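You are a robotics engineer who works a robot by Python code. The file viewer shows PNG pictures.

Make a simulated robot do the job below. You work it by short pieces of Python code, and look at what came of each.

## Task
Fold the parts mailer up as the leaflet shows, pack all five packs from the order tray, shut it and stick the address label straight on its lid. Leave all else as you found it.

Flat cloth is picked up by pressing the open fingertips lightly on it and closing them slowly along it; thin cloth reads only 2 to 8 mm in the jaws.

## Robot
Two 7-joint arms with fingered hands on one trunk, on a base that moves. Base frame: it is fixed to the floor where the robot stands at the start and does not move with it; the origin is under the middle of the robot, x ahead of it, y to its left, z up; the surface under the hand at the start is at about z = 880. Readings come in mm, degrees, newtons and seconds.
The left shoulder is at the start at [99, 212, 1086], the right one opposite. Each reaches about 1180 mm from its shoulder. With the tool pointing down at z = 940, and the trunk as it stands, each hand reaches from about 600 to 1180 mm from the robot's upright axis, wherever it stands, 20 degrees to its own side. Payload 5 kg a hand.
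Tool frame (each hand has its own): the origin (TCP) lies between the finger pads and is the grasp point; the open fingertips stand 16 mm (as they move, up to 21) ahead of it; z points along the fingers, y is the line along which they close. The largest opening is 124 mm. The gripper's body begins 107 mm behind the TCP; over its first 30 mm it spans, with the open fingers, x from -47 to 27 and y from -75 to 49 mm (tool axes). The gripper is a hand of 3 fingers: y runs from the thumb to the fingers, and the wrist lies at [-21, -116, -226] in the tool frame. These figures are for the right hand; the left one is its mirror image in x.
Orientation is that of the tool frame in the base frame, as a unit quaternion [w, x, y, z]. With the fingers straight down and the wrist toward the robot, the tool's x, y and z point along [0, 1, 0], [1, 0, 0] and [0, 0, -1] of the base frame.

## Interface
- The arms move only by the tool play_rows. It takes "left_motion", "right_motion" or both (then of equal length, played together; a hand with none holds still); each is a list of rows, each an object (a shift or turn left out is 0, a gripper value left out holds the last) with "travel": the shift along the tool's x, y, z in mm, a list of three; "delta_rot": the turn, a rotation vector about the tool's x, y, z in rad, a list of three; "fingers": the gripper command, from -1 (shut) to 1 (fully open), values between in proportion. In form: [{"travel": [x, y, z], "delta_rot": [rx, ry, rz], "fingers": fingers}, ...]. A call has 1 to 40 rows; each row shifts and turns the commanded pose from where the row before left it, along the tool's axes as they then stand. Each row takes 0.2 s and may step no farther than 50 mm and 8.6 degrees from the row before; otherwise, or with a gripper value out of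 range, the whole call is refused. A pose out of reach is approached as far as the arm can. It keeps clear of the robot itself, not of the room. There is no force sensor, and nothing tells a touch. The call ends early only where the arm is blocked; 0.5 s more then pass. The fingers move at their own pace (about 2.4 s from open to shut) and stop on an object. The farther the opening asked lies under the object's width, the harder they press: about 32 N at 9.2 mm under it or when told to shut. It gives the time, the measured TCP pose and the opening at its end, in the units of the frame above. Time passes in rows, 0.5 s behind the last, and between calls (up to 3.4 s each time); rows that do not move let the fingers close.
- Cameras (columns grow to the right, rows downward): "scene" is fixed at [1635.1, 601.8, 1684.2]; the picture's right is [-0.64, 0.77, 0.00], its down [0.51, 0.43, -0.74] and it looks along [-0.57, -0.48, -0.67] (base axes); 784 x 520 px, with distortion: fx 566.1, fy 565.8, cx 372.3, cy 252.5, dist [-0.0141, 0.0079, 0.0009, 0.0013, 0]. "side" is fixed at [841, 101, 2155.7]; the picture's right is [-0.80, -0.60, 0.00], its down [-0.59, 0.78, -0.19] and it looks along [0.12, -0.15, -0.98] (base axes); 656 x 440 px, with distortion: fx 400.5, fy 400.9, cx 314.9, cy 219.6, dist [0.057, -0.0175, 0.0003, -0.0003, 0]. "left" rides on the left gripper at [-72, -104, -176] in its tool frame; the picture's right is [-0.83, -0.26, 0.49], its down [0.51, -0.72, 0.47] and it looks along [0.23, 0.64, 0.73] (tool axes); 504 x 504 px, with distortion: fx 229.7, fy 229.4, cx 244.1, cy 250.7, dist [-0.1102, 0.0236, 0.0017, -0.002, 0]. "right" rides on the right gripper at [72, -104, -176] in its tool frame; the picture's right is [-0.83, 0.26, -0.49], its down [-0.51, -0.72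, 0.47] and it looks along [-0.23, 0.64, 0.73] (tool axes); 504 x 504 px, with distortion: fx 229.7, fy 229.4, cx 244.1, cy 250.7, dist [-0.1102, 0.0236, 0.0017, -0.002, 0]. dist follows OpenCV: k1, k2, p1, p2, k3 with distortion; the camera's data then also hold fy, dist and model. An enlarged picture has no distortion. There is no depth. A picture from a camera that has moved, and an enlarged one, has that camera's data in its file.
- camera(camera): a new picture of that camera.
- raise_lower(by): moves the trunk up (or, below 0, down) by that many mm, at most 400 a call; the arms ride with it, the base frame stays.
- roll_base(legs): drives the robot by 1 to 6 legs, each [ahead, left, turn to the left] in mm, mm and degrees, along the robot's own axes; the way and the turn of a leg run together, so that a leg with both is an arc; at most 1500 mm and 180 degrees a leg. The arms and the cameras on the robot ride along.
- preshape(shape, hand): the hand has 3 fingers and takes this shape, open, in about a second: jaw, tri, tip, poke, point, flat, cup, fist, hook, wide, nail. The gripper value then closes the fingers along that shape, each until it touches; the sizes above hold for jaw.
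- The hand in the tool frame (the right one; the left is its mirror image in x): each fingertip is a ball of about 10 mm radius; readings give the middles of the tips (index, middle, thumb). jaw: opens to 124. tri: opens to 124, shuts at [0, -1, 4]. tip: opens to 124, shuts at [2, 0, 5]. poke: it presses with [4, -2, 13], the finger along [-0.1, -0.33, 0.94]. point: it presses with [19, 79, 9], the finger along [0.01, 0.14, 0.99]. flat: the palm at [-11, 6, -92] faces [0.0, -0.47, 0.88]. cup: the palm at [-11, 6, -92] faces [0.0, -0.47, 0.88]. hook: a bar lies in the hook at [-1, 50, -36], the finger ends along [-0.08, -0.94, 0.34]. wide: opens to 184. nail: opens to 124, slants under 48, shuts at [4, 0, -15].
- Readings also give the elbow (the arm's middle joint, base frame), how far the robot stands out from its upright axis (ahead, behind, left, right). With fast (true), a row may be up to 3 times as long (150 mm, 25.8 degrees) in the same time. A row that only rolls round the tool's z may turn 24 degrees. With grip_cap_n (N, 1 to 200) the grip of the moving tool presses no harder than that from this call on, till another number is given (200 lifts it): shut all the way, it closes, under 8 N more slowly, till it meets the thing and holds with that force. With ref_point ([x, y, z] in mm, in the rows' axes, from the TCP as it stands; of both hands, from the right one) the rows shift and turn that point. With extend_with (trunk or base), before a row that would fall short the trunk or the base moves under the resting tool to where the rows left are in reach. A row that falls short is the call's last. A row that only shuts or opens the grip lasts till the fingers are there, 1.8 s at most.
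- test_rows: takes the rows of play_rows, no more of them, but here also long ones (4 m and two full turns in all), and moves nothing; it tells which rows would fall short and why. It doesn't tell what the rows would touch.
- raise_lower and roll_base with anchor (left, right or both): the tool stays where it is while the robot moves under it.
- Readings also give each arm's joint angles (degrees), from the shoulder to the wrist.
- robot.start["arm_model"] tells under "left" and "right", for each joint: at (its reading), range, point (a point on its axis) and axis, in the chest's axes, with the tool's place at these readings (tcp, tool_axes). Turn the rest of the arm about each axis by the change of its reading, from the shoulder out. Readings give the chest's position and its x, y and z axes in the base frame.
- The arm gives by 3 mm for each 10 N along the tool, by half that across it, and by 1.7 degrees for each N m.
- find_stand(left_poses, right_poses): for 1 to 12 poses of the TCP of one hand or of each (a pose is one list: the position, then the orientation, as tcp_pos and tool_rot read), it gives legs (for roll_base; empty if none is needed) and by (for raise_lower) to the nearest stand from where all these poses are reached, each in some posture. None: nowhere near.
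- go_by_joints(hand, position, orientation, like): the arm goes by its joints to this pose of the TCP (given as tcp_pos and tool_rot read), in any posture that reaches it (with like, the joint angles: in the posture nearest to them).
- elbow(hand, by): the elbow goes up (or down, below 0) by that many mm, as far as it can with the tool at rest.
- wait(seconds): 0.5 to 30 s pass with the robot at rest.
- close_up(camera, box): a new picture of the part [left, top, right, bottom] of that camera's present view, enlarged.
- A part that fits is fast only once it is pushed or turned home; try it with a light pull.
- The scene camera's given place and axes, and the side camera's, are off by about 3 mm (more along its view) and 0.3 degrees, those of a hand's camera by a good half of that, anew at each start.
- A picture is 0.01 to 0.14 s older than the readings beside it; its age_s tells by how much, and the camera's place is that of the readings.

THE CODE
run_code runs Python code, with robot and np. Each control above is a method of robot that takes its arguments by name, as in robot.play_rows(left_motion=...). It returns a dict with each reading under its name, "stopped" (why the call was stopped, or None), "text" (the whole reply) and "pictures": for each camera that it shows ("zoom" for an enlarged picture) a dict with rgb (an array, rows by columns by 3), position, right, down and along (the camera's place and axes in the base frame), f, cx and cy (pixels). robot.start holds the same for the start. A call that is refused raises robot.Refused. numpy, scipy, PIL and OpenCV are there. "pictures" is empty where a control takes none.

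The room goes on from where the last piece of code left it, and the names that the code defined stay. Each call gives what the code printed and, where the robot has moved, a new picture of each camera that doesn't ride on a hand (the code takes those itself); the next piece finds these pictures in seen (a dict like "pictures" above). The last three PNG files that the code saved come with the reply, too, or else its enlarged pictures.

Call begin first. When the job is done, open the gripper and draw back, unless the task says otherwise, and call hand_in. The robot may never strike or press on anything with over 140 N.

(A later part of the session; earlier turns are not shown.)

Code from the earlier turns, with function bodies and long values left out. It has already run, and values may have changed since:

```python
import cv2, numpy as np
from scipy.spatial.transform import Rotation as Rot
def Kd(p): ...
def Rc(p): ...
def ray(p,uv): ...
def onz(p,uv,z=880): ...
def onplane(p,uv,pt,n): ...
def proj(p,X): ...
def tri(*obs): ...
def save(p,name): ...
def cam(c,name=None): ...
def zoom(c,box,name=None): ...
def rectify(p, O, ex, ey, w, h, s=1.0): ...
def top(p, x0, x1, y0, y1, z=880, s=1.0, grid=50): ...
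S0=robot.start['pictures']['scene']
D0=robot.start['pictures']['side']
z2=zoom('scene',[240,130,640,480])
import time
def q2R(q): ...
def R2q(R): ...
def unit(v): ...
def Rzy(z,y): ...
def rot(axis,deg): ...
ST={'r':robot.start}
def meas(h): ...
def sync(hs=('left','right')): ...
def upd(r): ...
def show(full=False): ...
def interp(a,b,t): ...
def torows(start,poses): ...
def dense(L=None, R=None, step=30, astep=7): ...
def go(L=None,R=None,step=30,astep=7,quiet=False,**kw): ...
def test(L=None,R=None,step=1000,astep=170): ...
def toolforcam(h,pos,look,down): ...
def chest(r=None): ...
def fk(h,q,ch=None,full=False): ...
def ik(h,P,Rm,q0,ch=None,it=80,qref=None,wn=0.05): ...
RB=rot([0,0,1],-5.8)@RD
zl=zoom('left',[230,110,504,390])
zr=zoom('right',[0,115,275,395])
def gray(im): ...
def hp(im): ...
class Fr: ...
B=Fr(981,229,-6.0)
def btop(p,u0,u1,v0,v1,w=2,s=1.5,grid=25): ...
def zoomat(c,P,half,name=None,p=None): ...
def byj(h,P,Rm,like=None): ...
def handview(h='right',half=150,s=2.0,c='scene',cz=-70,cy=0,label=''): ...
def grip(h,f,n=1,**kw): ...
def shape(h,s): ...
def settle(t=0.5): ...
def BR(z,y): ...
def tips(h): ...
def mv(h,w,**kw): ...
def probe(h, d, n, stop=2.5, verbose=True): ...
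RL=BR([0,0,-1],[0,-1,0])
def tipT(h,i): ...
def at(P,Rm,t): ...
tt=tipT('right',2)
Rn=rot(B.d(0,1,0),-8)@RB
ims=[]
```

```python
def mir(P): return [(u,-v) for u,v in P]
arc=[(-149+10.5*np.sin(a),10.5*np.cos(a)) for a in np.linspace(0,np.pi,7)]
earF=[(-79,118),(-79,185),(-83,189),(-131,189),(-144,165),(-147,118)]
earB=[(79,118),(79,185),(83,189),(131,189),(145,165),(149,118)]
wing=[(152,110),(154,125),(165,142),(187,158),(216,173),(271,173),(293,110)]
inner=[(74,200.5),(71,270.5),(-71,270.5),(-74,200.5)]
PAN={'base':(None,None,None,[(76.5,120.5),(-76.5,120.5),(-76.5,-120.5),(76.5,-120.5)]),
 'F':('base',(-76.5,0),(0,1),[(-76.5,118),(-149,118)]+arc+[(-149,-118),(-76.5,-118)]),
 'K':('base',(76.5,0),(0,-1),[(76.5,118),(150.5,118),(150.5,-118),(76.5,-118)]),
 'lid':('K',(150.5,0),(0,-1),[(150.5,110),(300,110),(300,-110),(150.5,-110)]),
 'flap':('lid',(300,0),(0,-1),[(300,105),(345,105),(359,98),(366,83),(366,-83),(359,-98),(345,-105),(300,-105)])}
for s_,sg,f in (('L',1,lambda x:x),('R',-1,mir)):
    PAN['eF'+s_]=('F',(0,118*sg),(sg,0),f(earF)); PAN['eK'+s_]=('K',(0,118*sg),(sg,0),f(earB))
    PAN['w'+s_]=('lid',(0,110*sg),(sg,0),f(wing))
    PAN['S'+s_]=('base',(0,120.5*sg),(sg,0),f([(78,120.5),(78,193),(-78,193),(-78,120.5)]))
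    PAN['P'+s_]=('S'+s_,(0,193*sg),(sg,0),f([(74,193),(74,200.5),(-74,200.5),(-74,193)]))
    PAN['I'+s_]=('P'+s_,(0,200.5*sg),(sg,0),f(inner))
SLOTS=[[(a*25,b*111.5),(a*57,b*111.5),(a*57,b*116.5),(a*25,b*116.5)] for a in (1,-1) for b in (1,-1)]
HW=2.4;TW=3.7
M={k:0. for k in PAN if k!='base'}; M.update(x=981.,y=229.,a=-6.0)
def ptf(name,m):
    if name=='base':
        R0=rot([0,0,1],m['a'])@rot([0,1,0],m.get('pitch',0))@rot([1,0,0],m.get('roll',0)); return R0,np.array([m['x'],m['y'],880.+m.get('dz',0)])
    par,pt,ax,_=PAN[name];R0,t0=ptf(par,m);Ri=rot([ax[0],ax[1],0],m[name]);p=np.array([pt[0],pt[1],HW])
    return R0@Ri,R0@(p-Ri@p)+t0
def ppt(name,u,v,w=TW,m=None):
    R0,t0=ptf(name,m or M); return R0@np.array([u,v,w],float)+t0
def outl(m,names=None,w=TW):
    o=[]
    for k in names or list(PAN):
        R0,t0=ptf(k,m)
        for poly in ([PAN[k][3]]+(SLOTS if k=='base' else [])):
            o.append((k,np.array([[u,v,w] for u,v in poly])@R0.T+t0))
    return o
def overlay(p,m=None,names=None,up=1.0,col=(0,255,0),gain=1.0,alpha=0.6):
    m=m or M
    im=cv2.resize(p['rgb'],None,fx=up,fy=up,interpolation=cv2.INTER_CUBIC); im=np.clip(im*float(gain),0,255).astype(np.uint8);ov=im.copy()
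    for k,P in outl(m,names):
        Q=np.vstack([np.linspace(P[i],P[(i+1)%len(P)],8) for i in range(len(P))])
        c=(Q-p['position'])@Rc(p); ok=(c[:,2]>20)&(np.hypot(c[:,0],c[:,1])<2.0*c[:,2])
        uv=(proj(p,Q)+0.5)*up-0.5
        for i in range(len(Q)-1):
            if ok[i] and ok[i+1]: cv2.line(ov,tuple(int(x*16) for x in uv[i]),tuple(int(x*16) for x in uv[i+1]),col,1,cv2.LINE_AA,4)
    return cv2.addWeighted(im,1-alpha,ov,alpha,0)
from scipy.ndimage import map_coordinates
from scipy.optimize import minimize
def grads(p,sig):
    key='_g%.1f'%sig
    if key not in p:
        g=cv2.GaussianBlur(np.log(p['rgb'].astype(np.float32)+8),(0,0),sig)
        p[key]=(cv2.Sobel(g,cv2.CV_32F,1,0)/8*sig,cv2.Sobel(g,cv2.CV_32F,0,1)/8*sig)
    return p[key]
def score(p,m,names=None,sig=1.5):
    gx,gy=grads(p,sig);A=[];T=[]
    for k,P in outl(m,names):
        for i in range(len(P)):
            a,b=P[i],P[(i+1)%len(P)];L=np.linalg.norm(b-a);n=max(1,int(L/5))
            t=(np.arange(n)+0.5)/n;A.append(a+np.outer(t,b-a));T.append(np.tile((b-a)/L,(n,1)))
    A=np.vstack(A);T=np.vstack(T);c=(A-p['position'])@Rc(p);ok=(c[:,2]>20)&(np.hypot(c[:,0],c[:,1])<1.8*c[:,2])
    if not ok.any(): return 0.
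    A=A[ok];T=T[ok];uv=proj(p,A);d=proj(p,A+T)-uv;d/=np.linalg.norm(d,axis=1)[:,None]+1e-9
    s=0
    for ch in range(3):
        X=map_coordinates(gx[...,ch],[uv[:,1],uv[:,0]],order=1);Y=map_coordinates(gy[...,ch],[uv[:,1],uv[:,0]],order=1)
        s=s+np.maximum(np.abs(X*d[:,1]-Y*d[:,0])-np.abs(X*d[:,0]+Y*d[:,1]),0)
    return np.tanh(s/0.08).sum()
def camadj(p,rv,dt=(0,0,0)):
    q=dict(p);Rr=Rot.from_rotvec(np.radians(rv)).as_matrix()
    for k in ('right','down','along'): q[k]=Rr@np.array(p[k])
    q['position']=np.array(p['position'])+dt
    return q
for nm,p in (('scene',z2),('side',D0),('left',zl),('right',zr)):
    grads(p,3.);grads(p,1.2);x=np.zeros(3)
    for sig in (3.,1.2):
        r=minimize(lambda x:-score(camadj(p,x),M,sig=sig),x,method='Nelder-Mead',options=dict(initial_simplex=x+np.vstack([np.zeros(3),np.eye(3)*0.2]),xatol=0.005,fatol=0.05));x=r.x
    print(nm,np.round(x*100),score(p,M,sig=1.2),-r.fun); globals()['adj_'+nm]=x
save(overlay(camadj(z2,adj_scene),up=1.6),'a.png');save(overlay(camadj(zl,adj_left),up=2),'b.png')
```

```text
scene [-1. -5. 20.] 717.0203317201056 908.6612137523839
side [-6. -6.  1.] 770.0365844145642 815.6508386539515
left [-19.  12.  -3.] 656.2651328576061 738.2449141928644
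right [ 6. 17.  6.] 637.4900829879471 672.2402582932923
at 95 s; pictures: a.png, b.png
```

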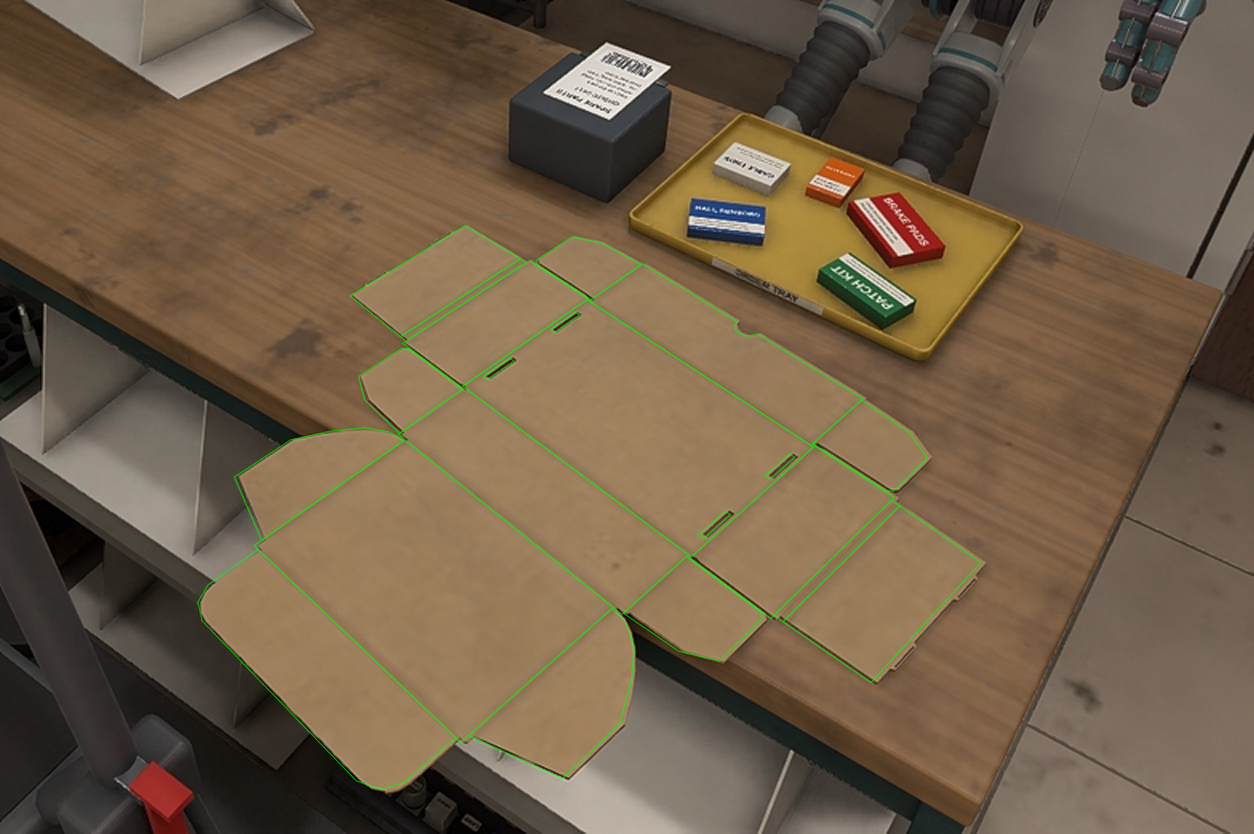

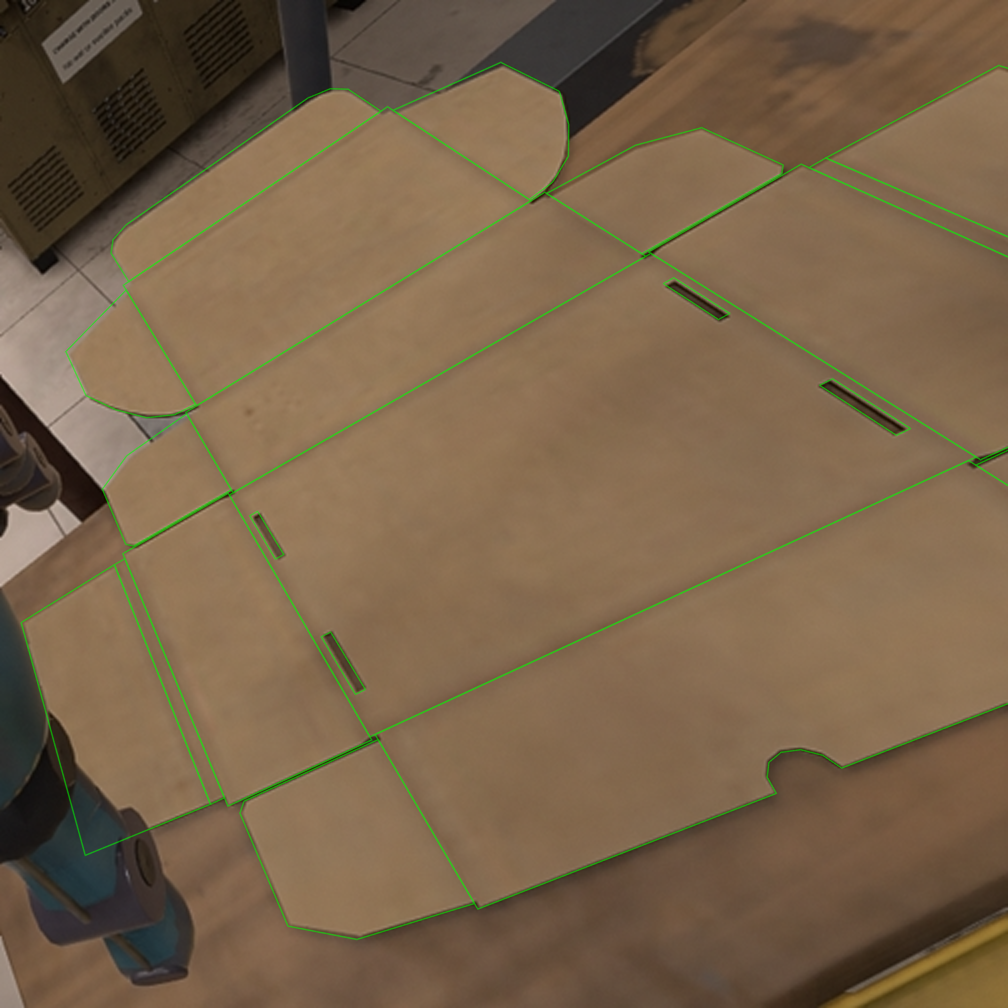

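```python
ADJT={'left':RB.T@adj_left,'right':RB.T@adj_right}
def fix(c,p):
    if c=='scene': return camadj(p,adj_scene)
    if c=='side': return camadj(p,adj_side)
    return camadj(p,meas(c)[1]@ADJT[c])
V={}
def look(P=None,half=230,cams=('scene','side','left','right'),hh=None):
    P=np.array([M['x'],M['y'],930.]) if P is None else P
    for c in cams:
        if c in('scene','side'): p=zoomat(c,P,half,p=S0 if c=='scene' else D0)
        else:
            p0=cam(c); cc=(P-p0['position'])@Rc(p0)
            if cc[2]<0.5*np.linalg.norm(cc): p=p0
            else:
                uv=proj(p0,P)[0]; hw=min((hh or half)*p0['f']/np.linalg.norm(cc),200)
                x=np.clip(uv[0],hw,504-hw);y=np.clip(uv[1],hw,504-hw); p=zoom(c,[x-hw,y-hw,x+hw,y+hw])
        V[c]=fix(c,p)
def fit(keys,names=None,cams=None,rng=None,sigs=(3.,1.2)):
    cams=cams or list(V)
    def f(x,sig):
        m=dict(M);m.update(zip(keys,x));return -sum(score(V[c],m,names,sig) for c in cams)
    x=np.array([M.get(k,0.) for k in keys])
    if rng:
        for i,k in enumerate(keys):
            if k in rng:
                cand=np.arange(rng[k][0],rng[k][1]+.1,2. if k not in('a',) else 0.7);s=[]
                for cnd in cand: y=x.copy();y[i]=cnd;s.append(f(y,2.))
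                x[i]=cand[int(np.argmin(s))]
    for sig in sigs:
        st=np.array([0.7 if k in('a','pitch','roll') else 2. for k in keys])*sig/2
        r=minimize(f,x,args=(sig,),method='Nelder-Mead',options=dict(initial_simplex=x+np.vstack([np.zeros(len(x)),np.diag(st)]),xatol=0.1,fatol=0.2,maxfev=250));x=r.x
    M.update(zip(keys,[float(t) for t in x]));print('fit',{k:round(M[k],1) for k in keys},round(-r.fun))
    B.set(M['x'],M['y'],M['a'])
def mont(name='a.png',ov=True,cams=('scene','side','left','right'),names=None,H=620,gain=1.25):
    ims=[]
    for c in cams:
        p=V[c];up=H/p['rgb'].shape[0]
        im=overlay(p,names=names,up=up,gain=gain,alpha=0.5 if ov else 0); cv2.putText(im,c,(5,18),0,0.6,(255,255,0),2); ims.append(im)
    if len(ims)==4:
        rows=[np.hstack([ims[0],ims[2]]),np.hstack([ims[1],ims[3]])];W=max(r.shape[1] for r in rows)
        im=np.vstack([np.pad(r,((0,0),(0,W-r.shape[1]),(0,0))) for r in rows])
    else: im=np.hstack(ims)
    save(im,name)
look()
t=time.time()
fit(['x','y','a'],names=[k for k in PAN if k not in('F','eFL','eFR')],rng={'x':(975,1000)})
fit(['F'],names=['F','eFL','eFR'],rng={'F':(0,20)});print(time.time()-t)
mont()
```

```text
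fit {'x': 991.1, 'y': 229.1, 'a': -5.9} 1920
fit {'F': 3.0} 359
24.903709650039673
at 95 s; pictures: a.png
```

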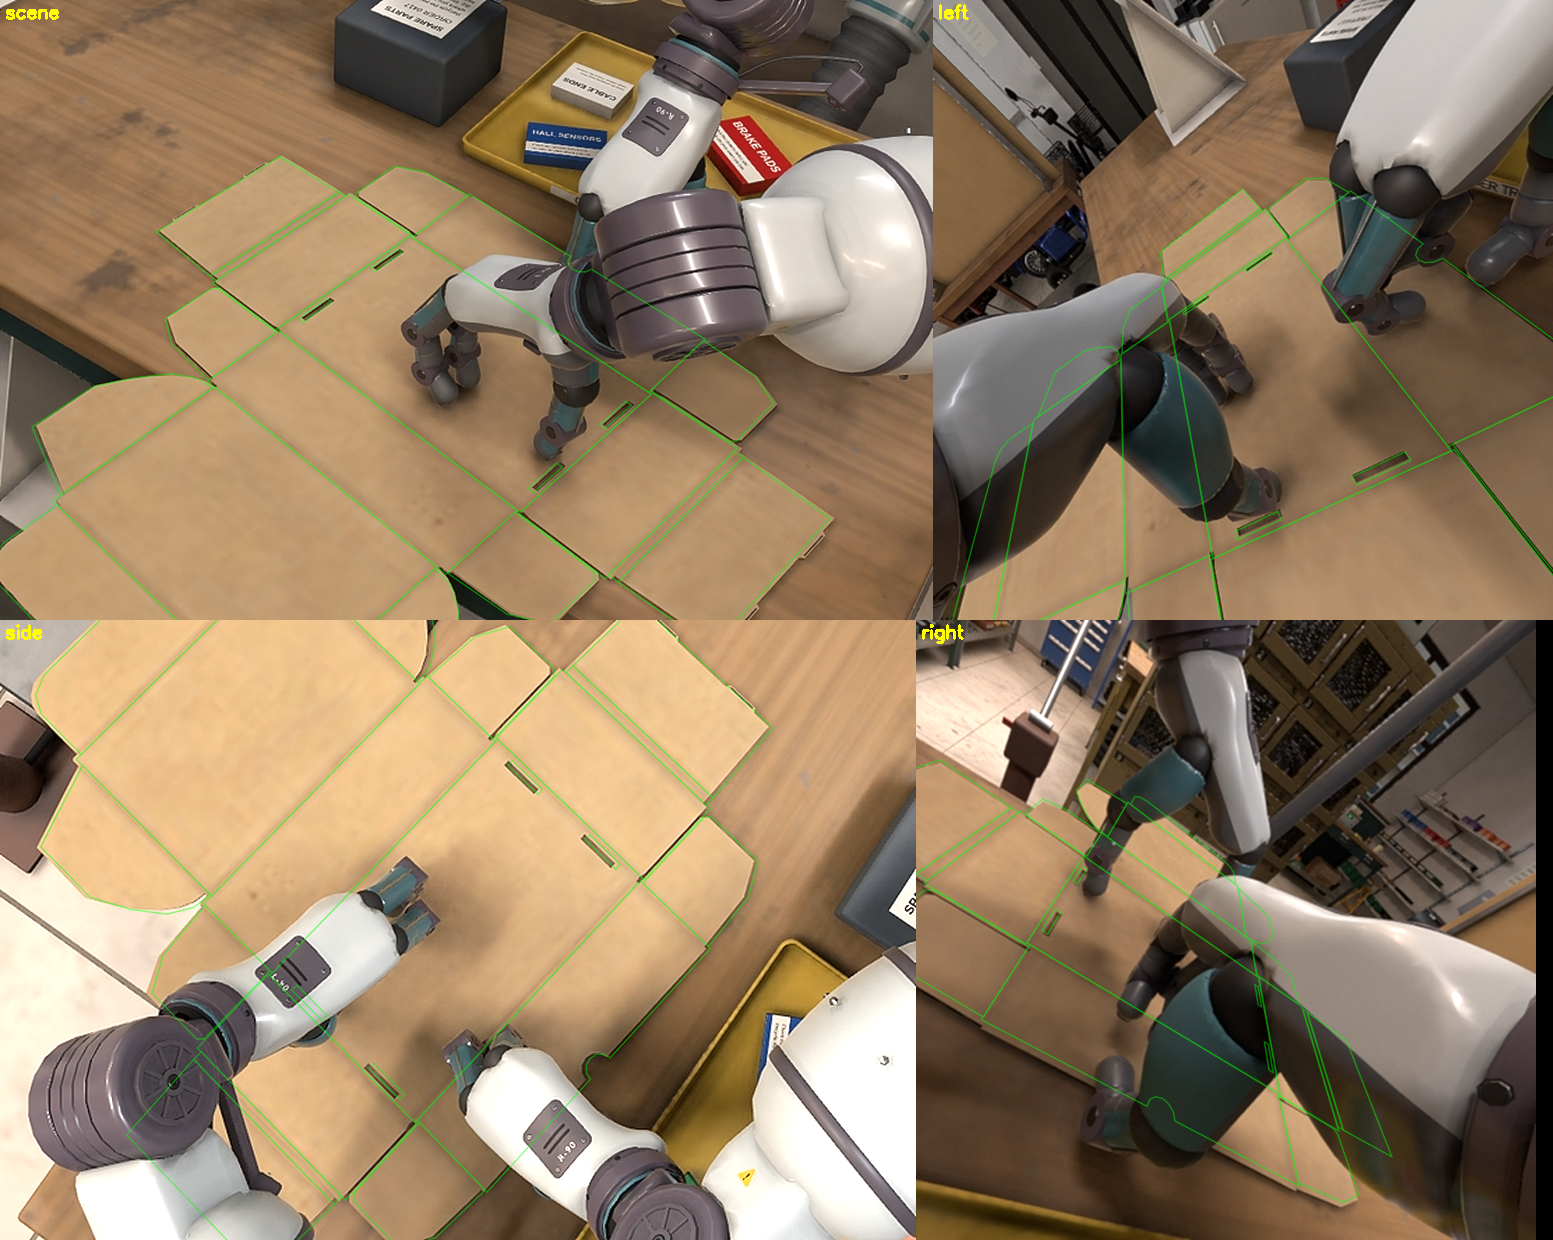

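```python
go(R=[at(B.w(-162,45,22),Rn,tt),at(B.w(-162,45,10),Rn,tt)],step=8,quiet=True)
ims=[]
def arcF(r,deg,v): a=np.radians(deg); return B.w(-76.5-r*np.cos(a),v,HW+r*np.sin(a))
for P in (B.w(-154,45,10),arcF(77.5,12,45),arcF(77.5,19,45),arcF(77.5,26,45)):
    go(R=[at(P,Rn,tt)],step=3,quiet=True)
    print(B.b(P),B.b(tips('right'))[[0,2]].ravel(),ST['r']['right_fingertips'][2])
    ims.append(zoomat('left',B.w(-145,45,20),50)['rgb'])
save(np.vstack([np.hstack(ims[:2]),np.hstack(ims[2:])]),'b.png')
look();fit(['F'],names=['F','eFL','eFR'],rng={'F':(0,30)});mont()
```

```text
[-154.   45.   10.] [-105.4   47.8   17.3 -159.3   46.9   10.8] [3.2, -28.2, -15.4]
[-152.3   45.    18.5] [-102.7   45.8   23.8 -156.6   44.8   17.3] [3.2, -28.2, -15.4]
[-149.8   45.    27.6] [ -98.2   47.    34.4 -150.3   45.8   27.6] [3.1, -26.4, -14.9]
[-146.2   45.    36.4] [ -95.7   44.8   44.3 -147.8   43.7   37.5] [3.1, -26.4, -14.9]
fit {'F': 1.5} 395
at 101 s; pictures: scene, side, b.png, a.png
```

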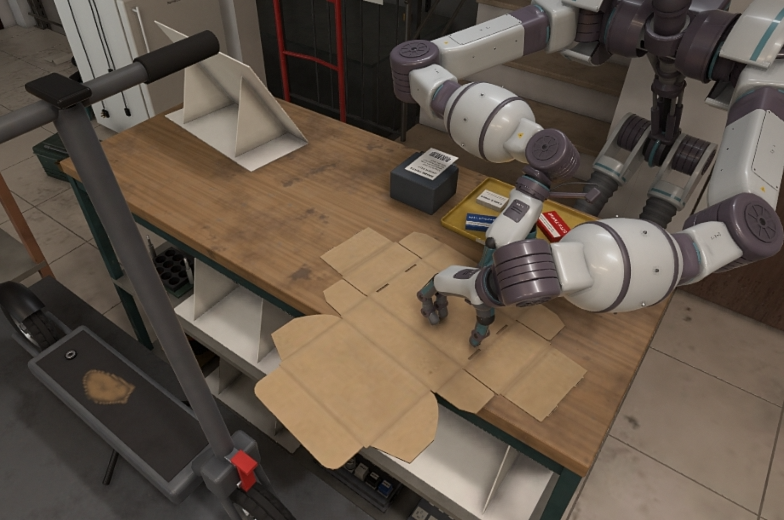

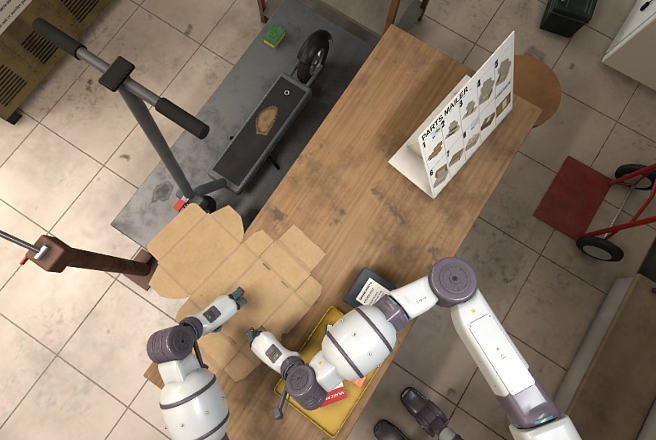

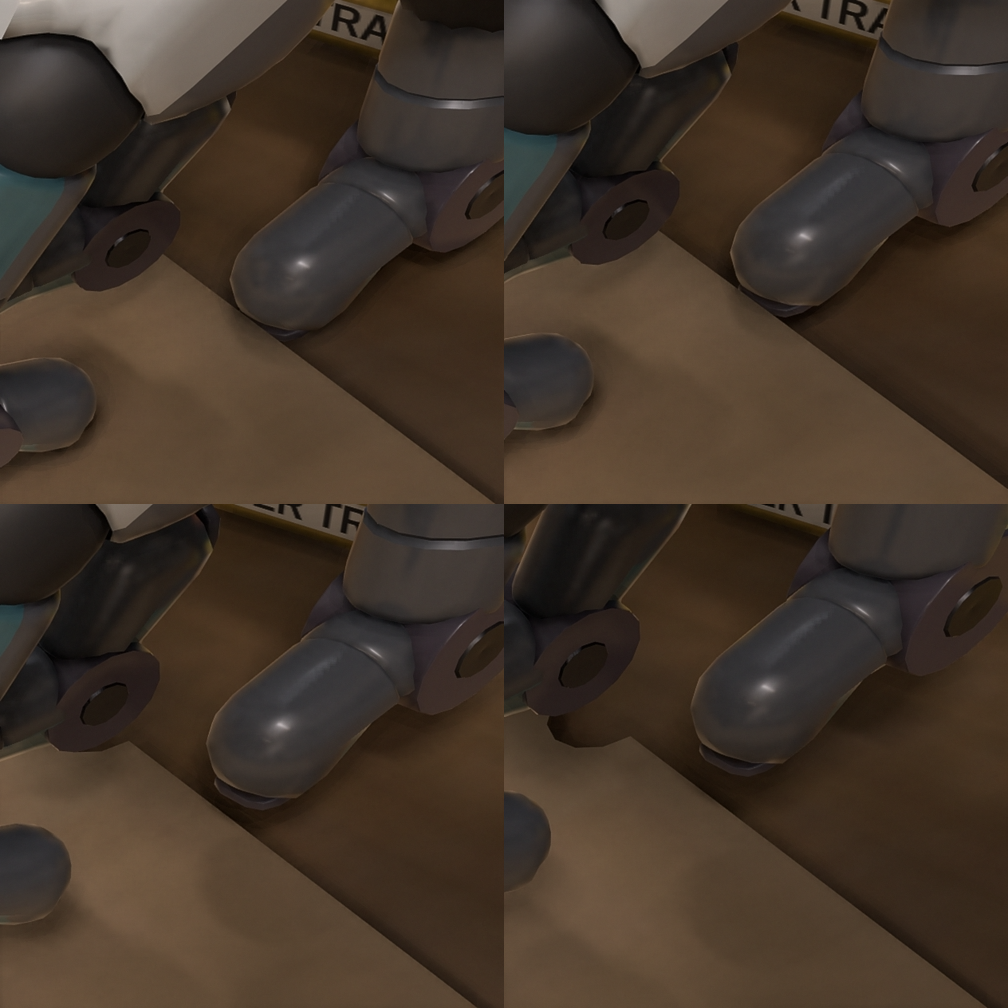

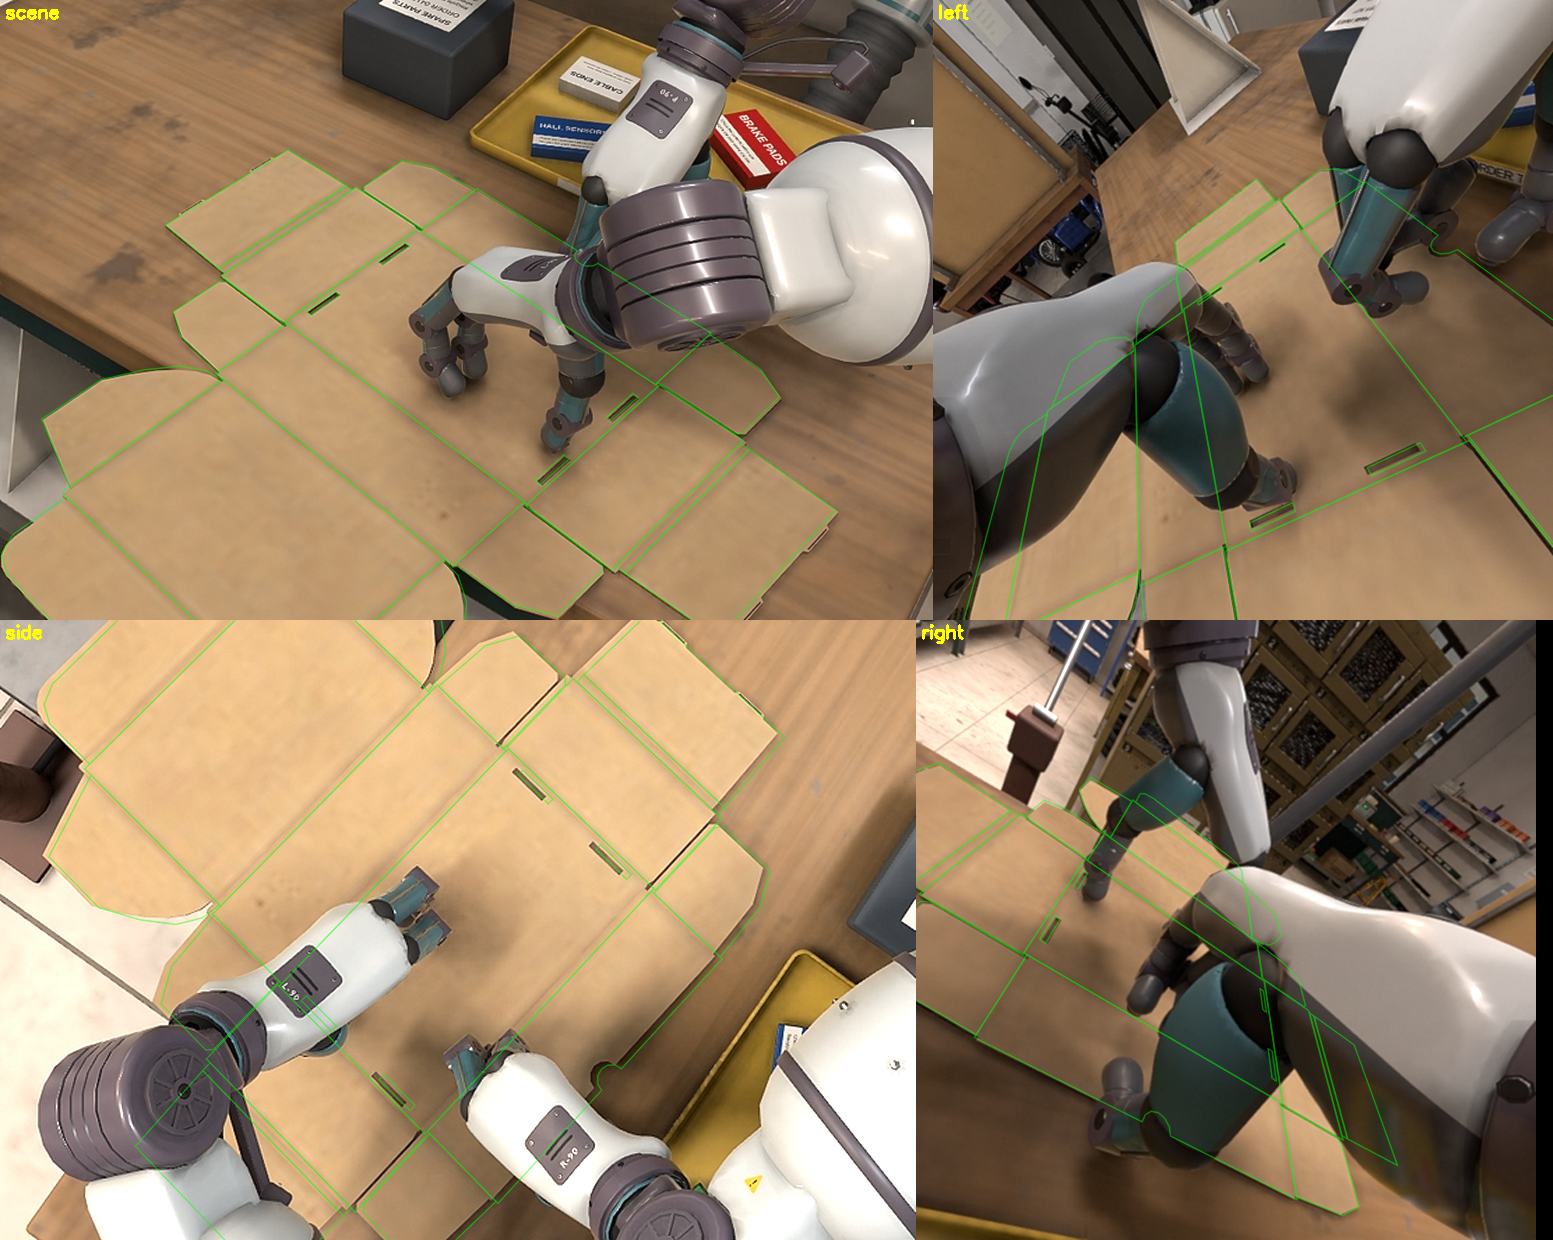

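```python
def rot(axis,deg):
    x,y,z=np.array(axis,float)/np.sqrt(axis[0]**2+axis[1]**2+axis[2]**2);a=np.radians(deg);c=np.cos(a);s=np.sin(a);C=1-c
    return np.array([[c+x*x*C,x*y*C-z*s,x*z*C+y*s],[y*x*C+z*s,c+y*y*C,y*z*C-x*s],[z*x*C-y*s,z*y*C+x*s,c+z*z*C]])
SAMP={}
def mksamp():
    for k in PAN:
        A=[];T=[]
        for poly in ([PAN[k][3]]+(SLOTS if k=='base' else [])):
            P=np.array([[u,v,TW] for u,v in poly],float)
            for i in range(len(P)):
                a,b=P[i],P[(i+1)%len(P)];L=np.linalg.norm(b-a);n=max(1,int(L/5))
                t=(np.arange(n)+0.5)/n;A.append(a+np.outer(t,b-a));T.append(np.tile((b-a)/L,(n,1)))
        SAMP[k]=(np.vstack(A),np.vstack(T))
mksamp()
def fproj(p,X):
    if '_R' not in p or p.get('_Rk') is not p['right']: p['_R']=Rc(p);p['_Rk']=p['right'];p['_Kd']=Kd(p)
    c=(X-p['position'])@p['_R'];K,d=p['_Kd'];z=np.maximum(c[:,2],1e-3)
    x=c[:,0]/z;y=c[:,1]/z;r2=x*x+y*y;k=1+d[0]*r2+d[1]*r2*r2
    xd=x*k+2*d[2]*x*y+d[3]*(r2+2*x*x); yd=y*k+d[2]*(r2+2*y*y)+2*d[3]*x*y
    return np.c_[K[0,0]*xd+K[0,2],K[1,1]*yd+K[1,2]],(c[:,2]>20)&(r2<3.2)
def msamp(m,names):
    A=[];T=[]
    for k in names or list(PAN):
        R0,t0=ptf(k,m);A.append(SAMP[k][0]@R0.T+t0);T.append(SAMP[k][1]@R0.T)
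    return np.vstack(A),np.vstack(T)
def score2(p,A,T,sig):
    gx,gy=grads(p,sig);uv,ok=fproj(p,A)
    if not ok.any(): return 0.
    d=fproj(p,A+T)[0]-uv;d=d[ok];uv=uv[ok].astype(np.float32);d/=np.linalg.norm(d,axis=1)[:,None]+1e-9
    X=cv2.remap(gx,uv[None,:,0].copy(),uv[None,:,1].copy(),cv2.INTER_LINEAR)[0];Y=cv2.remap(gy,uv[None,:,0].copy(),uv[None,:,1].copy(),cv2.INTER_LINEAR)[0]
    s=np.maximum(np.abs(X*d[:,1:2]-Y*d[:,0:1])-np.abs(X*d[:,0:1]+Y*d[:,1:2]),0).sum(1)
    return np.tanh(s/0.08).sum()
def fit(keys,names=None,cams=None,rng=None,sigs=(3.,1.2),apply=True):
    cams=cams or list(V)
    def f(x,sig):
        m=dict(M);m.update(zip(keys,x));A,T=msamp(m,names);return -sum(score2(V[c],A,T,sig) for c in cams)
    x=np.array([M.get(k,0.) for k in keys])
    if rng:
        for rep in range(2 if len(rng)>1 else 1):
          for i,k in enumerate(keys):
            if k in rng:
                cand=np.arange(rng[k][0],rng[k][1]+.1,1. if k not in('a',) else 0.4);s=[]
                for cnd in cand: y=x.copy();y[i]=cnd;s.append(f(y,2.))
                x[i]=cand[int(np.argmin(s))]
    for sig in sigs:
        st=np.array([0.7 if k in('a','pitch','roll') else 2. for k in keys])*sig/2
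        r=minimize(f,x,args=(sig,),method='Nelder-Mead',options=dict(initial_simplex=x+np.vstack([np.zeros(len(x)),np.diag(st)]),xatol=0.1,fatol=0.2,maxfev=400));x=r.x
    print('fit',{k:round(float(t),1) for k,t in zip(keys,x)},round(-r.fun))
    if apply: M.update(zip(keys,[float(t) for t in x]));B.set(M['x'],M['y'],M['a'])
t=time.time()
FW=['F','eFL','eFR']
fit(['x','y','a'],names=[k for k in PAN if k not in FW])
for c in V: fit(['x','y','a'],names=[k for k in PAN if k not in FW],cams=[c],apply=False); fit(['F'],names=FW,rng={'F':(0,20)},cams=[c],apply=False)
fit(['F'],names=FW,rng={'F':(0,20)});print(time.time()-t)
p=fix('right',zoomat('right',B.w(-140,110,5),60)); save(np.hstack([overlay(p,up=1.5,gain=1.6,alpha=0),overlay(p,up=1.5,gain=1.6)]),'a.png')
```

```text
fit {'x': 993.7, 'y': 228.8, 'a': -5.8} 2002
fit {'x': 993.8, 'y': 227.7, 'a': -5.8} 583
fit {'F': 1.5} 117
fit {'x': 994.6, 'y': 228.9, 'a': -5.6} 517
fit {'F': 19.8} 124
fit {'x': 992.2, 'y': 228.9, 'a': -5.9} 445
fit {'F': 1.4} 84
fit {'x': 992.4, 'y': 232.8, 'a': -6.1} 485
fit {'F': -0.2} 116
fit {'F': 0.3} 401
3.291630268096924
at 101 s; pictures: a.png
```

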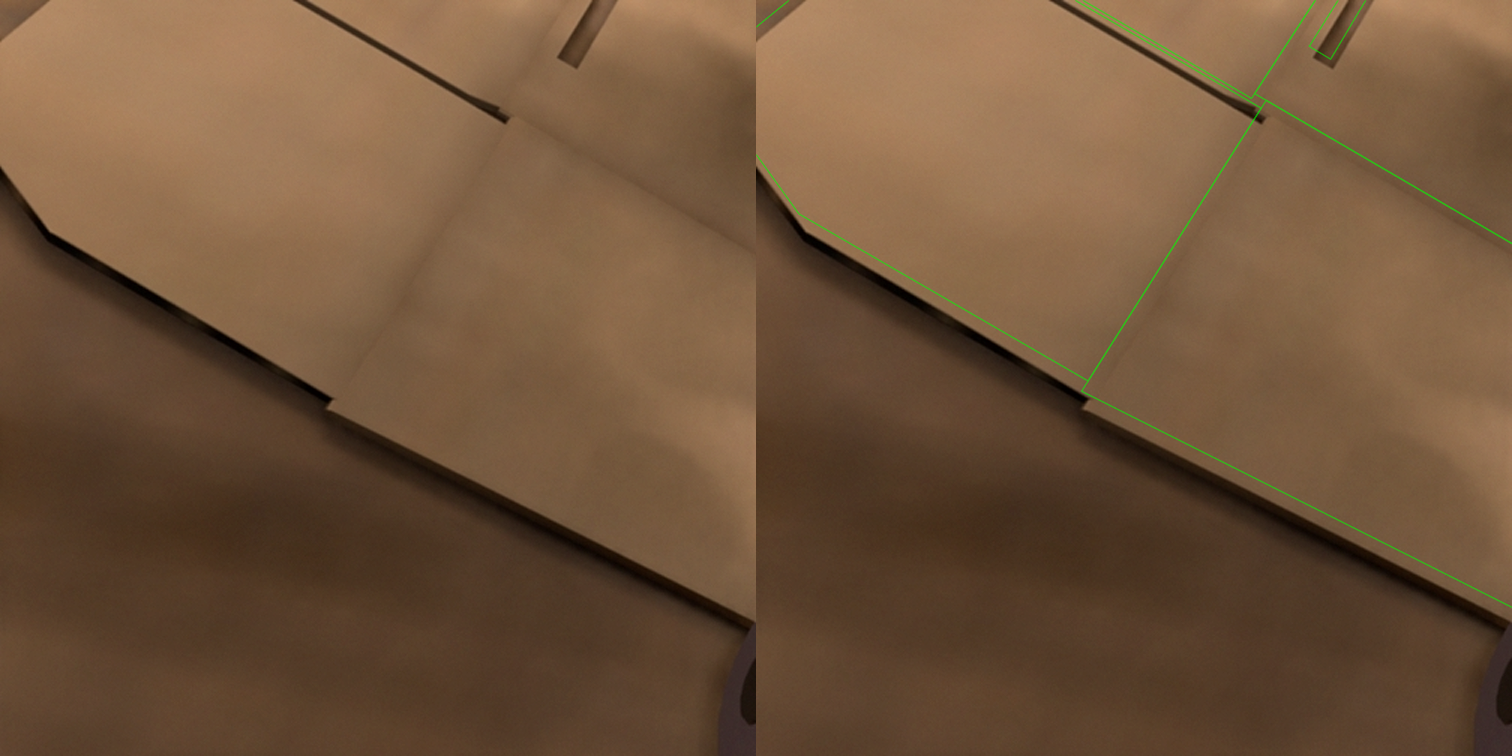

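```python
M['F']=0.
go(L=[(B.w(25,60,60),RL),(B.w(0,150,150),BR([0,0,-1],[1,-1,0]))],R=[(B.w(-130,45,80),Rn),(B.w(-110,-80,150),RB)],quiet=True)
shape('left','poke')
r=upd(robot.roll_base(legs=[[90,0,0]],anchor='both'));show();sync()
print(r['left_fingertips'])
Rp=BR([0,0,-1],[1,-0.6,0])
for nm,h,w in (('press','left',(B.w(230,40,10),Rp)),('thumb','right',at(B.w(-160,30,13),rot(B.d(0,1,0),-25)@RB,[2.7,-33,-15]))):
    print(nm,ik(h,w[0],w[1],ST['r'][h+'_joint angles']))
```

```text
left [1005.3  377.6 1032.2] err [-3.6 -0.5  2.2] 0.1 open 0.0 poke J [99.5, 45.4, -50.6, 99.2, 77.3, -78.1, 0.8] elb [674.8, 777.9, 1079.2]
right [ 873.3  159.8 1028.1] err [-2.8 -0.6 -1.9] 0.3 open 31.3 nail J [118.6, 41.7, -78.2, 122.2, 57.6, -92.0, 76.7] elb [610.6, -260.5, 1176.6]
t 107.5 stopped None base [197.5, 287.9, -5.8] chest [264.4, 279.9, 1194.3]
[[-4.5, 1.5, 3.4], [12.8, -4.2, -57.0], [-9.0, -4.1, -50.8]]
press (array([104.3,  16.6, -59.8,  51.1,  63.5, -61.6,  -3.4]), np.float64(6.454939492565894e-13), array([ 764. ,  549.9, 1067.4]))
thumb (array([ 91.4,  28.4, -79.5, 126.8,   3.4, -98.6,  81.3]), np.float64(3.1175547296961394e-13), array([ 622.6, -166.3,  973.8]))
at 108 s; pictures: scene, side
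```

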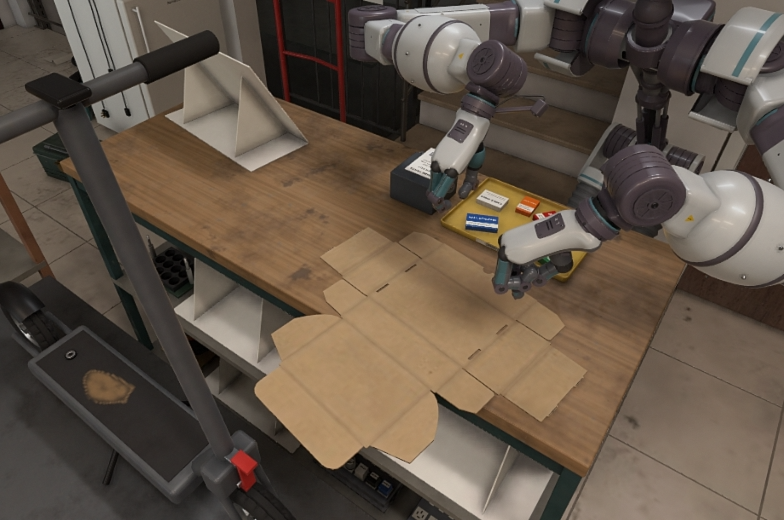

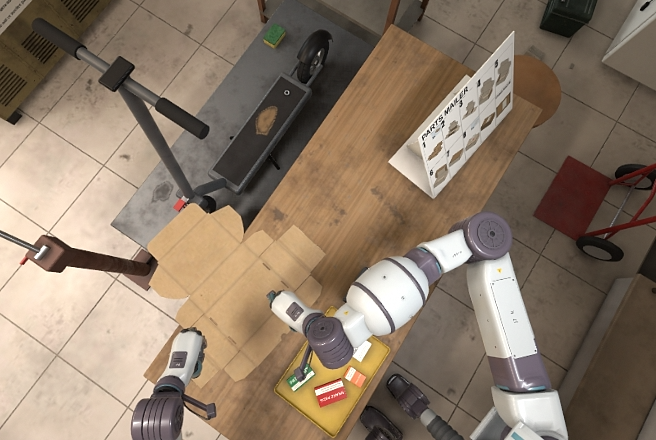

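```python
tp=tipT('left',0)
go(L=[at(B.w(225,30,100),Rp,tp),at(B.w(225,30,20),Rp,tp)],quiet=True)
go(L=[at(B.w(225,30,-2),Rp,tp)],step=4)
print(B.b(tips('left'))[0])
look(half=280);mont(ov=True)
```

```text
left [1223.6  239.9  881.1] err [ 1.5 -0.5 -0.3] 0.3 open 0.0 poke J [103.0, 16.0, -57.8, 51.5, 61.7, -62.0, -3.3] elb [760.6, 548.5, 1057.5]
right [ 874.8  160.2 1028.8] err [1.5 0.4 0.7] 0.0 open 31.3 nail J [118.8, 41.7, -78.1, 122.2, 57.7, -92.1, 76.7] elb [610.6, -260.5, 1176.6]
t 112.0 stopped None base [197.7, 287.9, -5.8] chest [264.6, 280.0, 1194.7]
[226.6  29.7  -2.3]
at 112 s; pictures: scene, side, a.png
```

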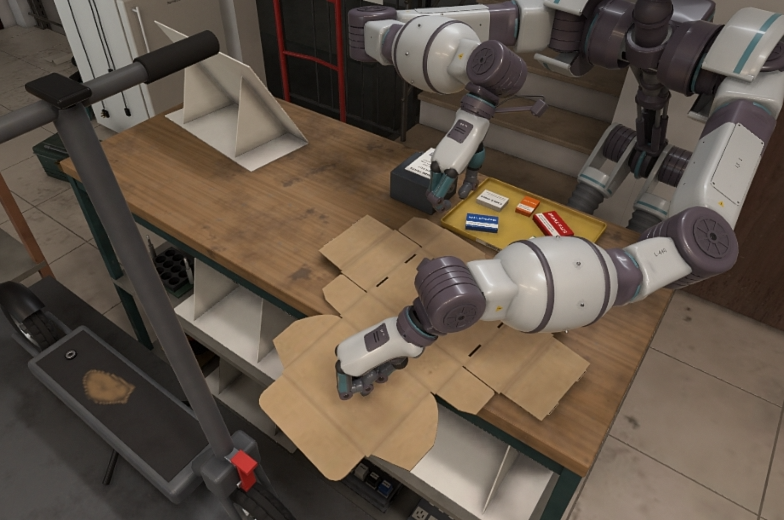

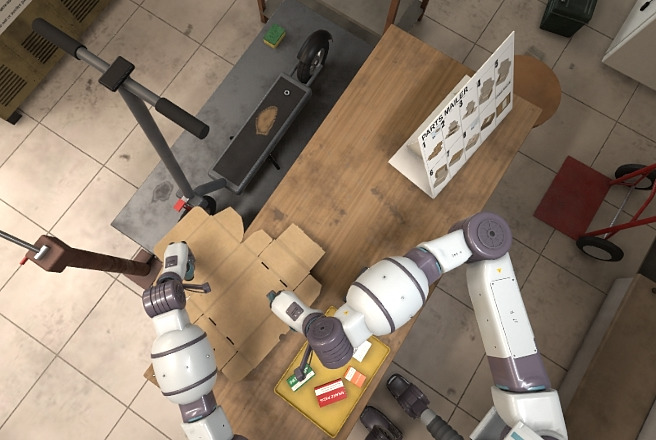

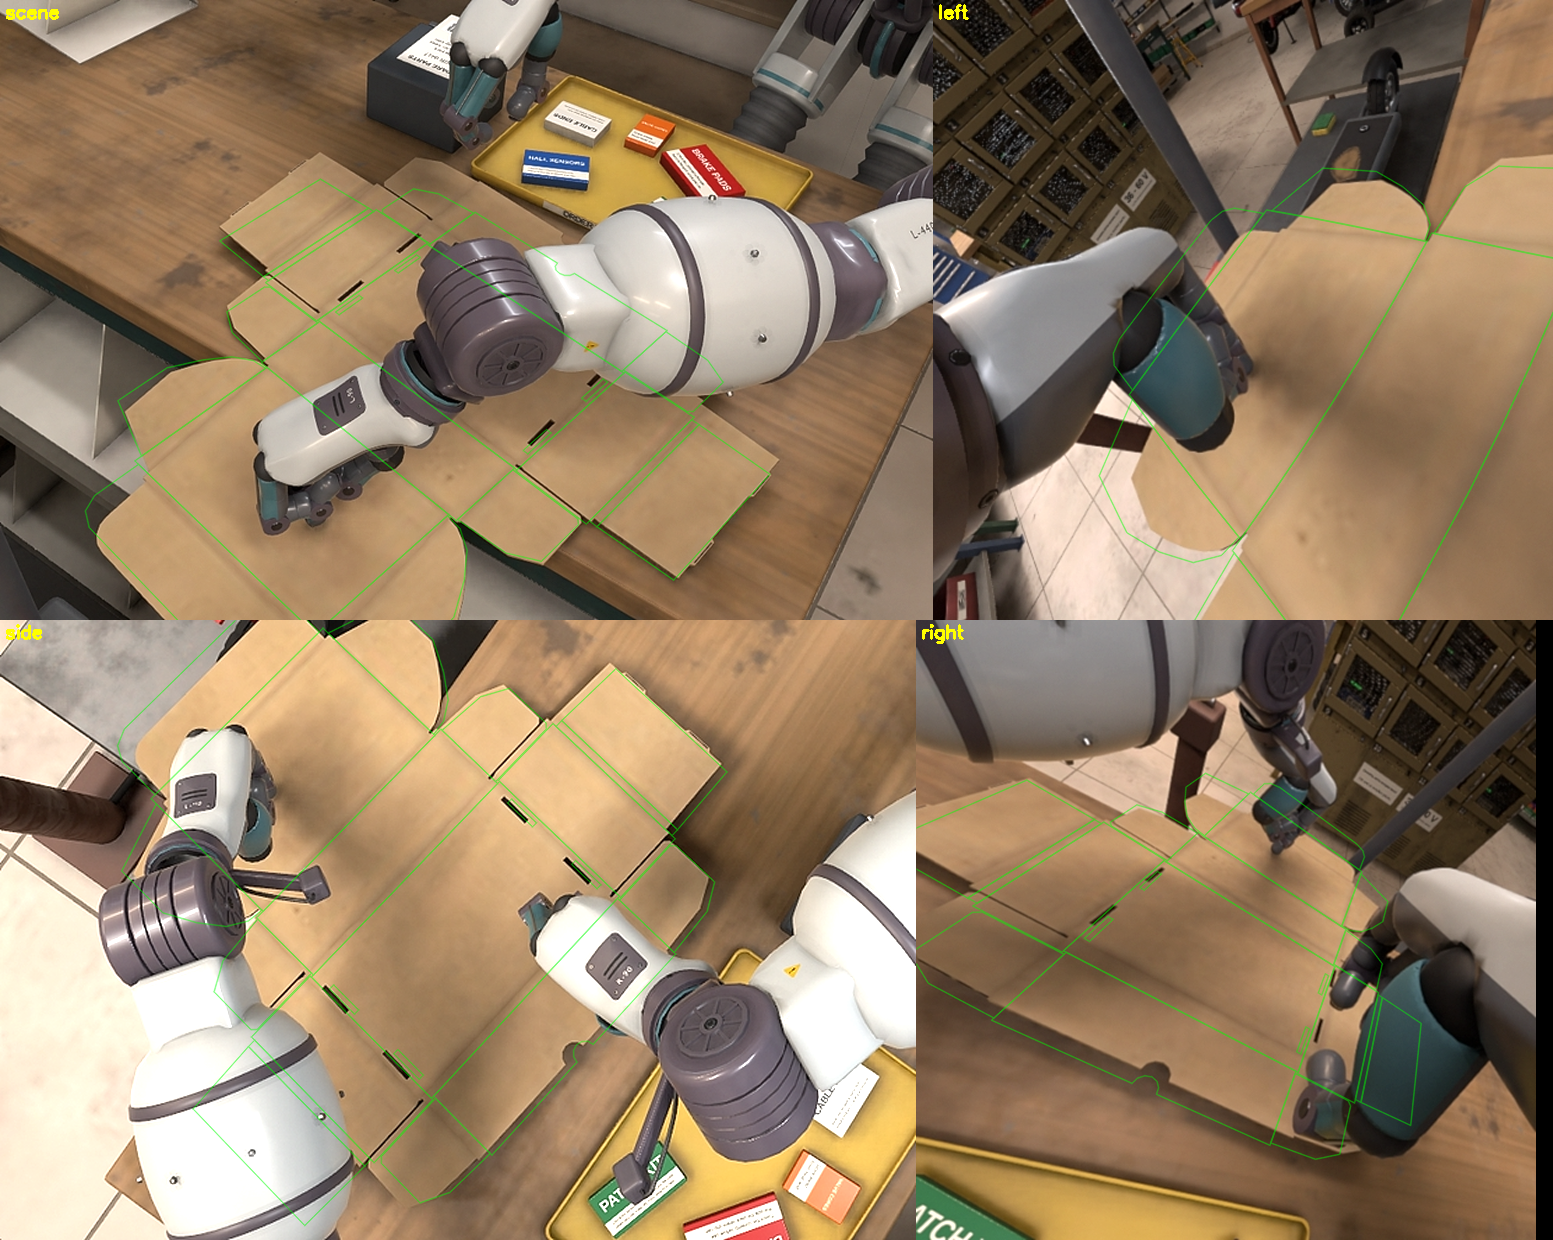

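```python
M0=dict(M)
M.update(pitch=5.5,roll=-0.9,dz=13.5,lid=-4)
CORE=['base','F','eFL','eFR','SL','SR','PL','PR','IL','IR']
fit(['pitch','roll','dz','x','y'],names=CORE,sigs=(5.,3.,1.2))
fit(['K','lid'],names=['K','lid','eKL','eKR','wL','wR','flap'],rng={'lid':(-15,0)})
fit(['F'],names=FW);fit(['SL'],names=['SL','PL','IL']);fit(['SR'],names=['SR','PR','IR'])
for k,u,v in (('F',-149,40),('F',-149,-60),('IL',-60,270),('IR',-60,-270),('IR',0,-270)): print(k,u,v,B.b(ppt(k,u,v,1.0)))
mont()
```

```text
fit {'pitch': 7.3, 'roll': -2.8, 'dz': 21.7, 'x': 997.2, 'y': 231.8} 1214
fit {'K': -6.1, 'lid': 2.7} 1048
fit {'F': -1.1} 329
fit {'SL': -0.1} 272
fit {'SR': 0.1} 291
F -149 40 [-148.1   39.9   38.3]
F -149 -60 [-147.4  -59.9   43.1]
IL -60 270 [-61.1 269.7  17. ]
IR -60 -270 [ -57.7 -269.6   43.8]
IR 0 -270 [   1.9 -269.6   36.3]
at 112 s; pictures: a.png
```

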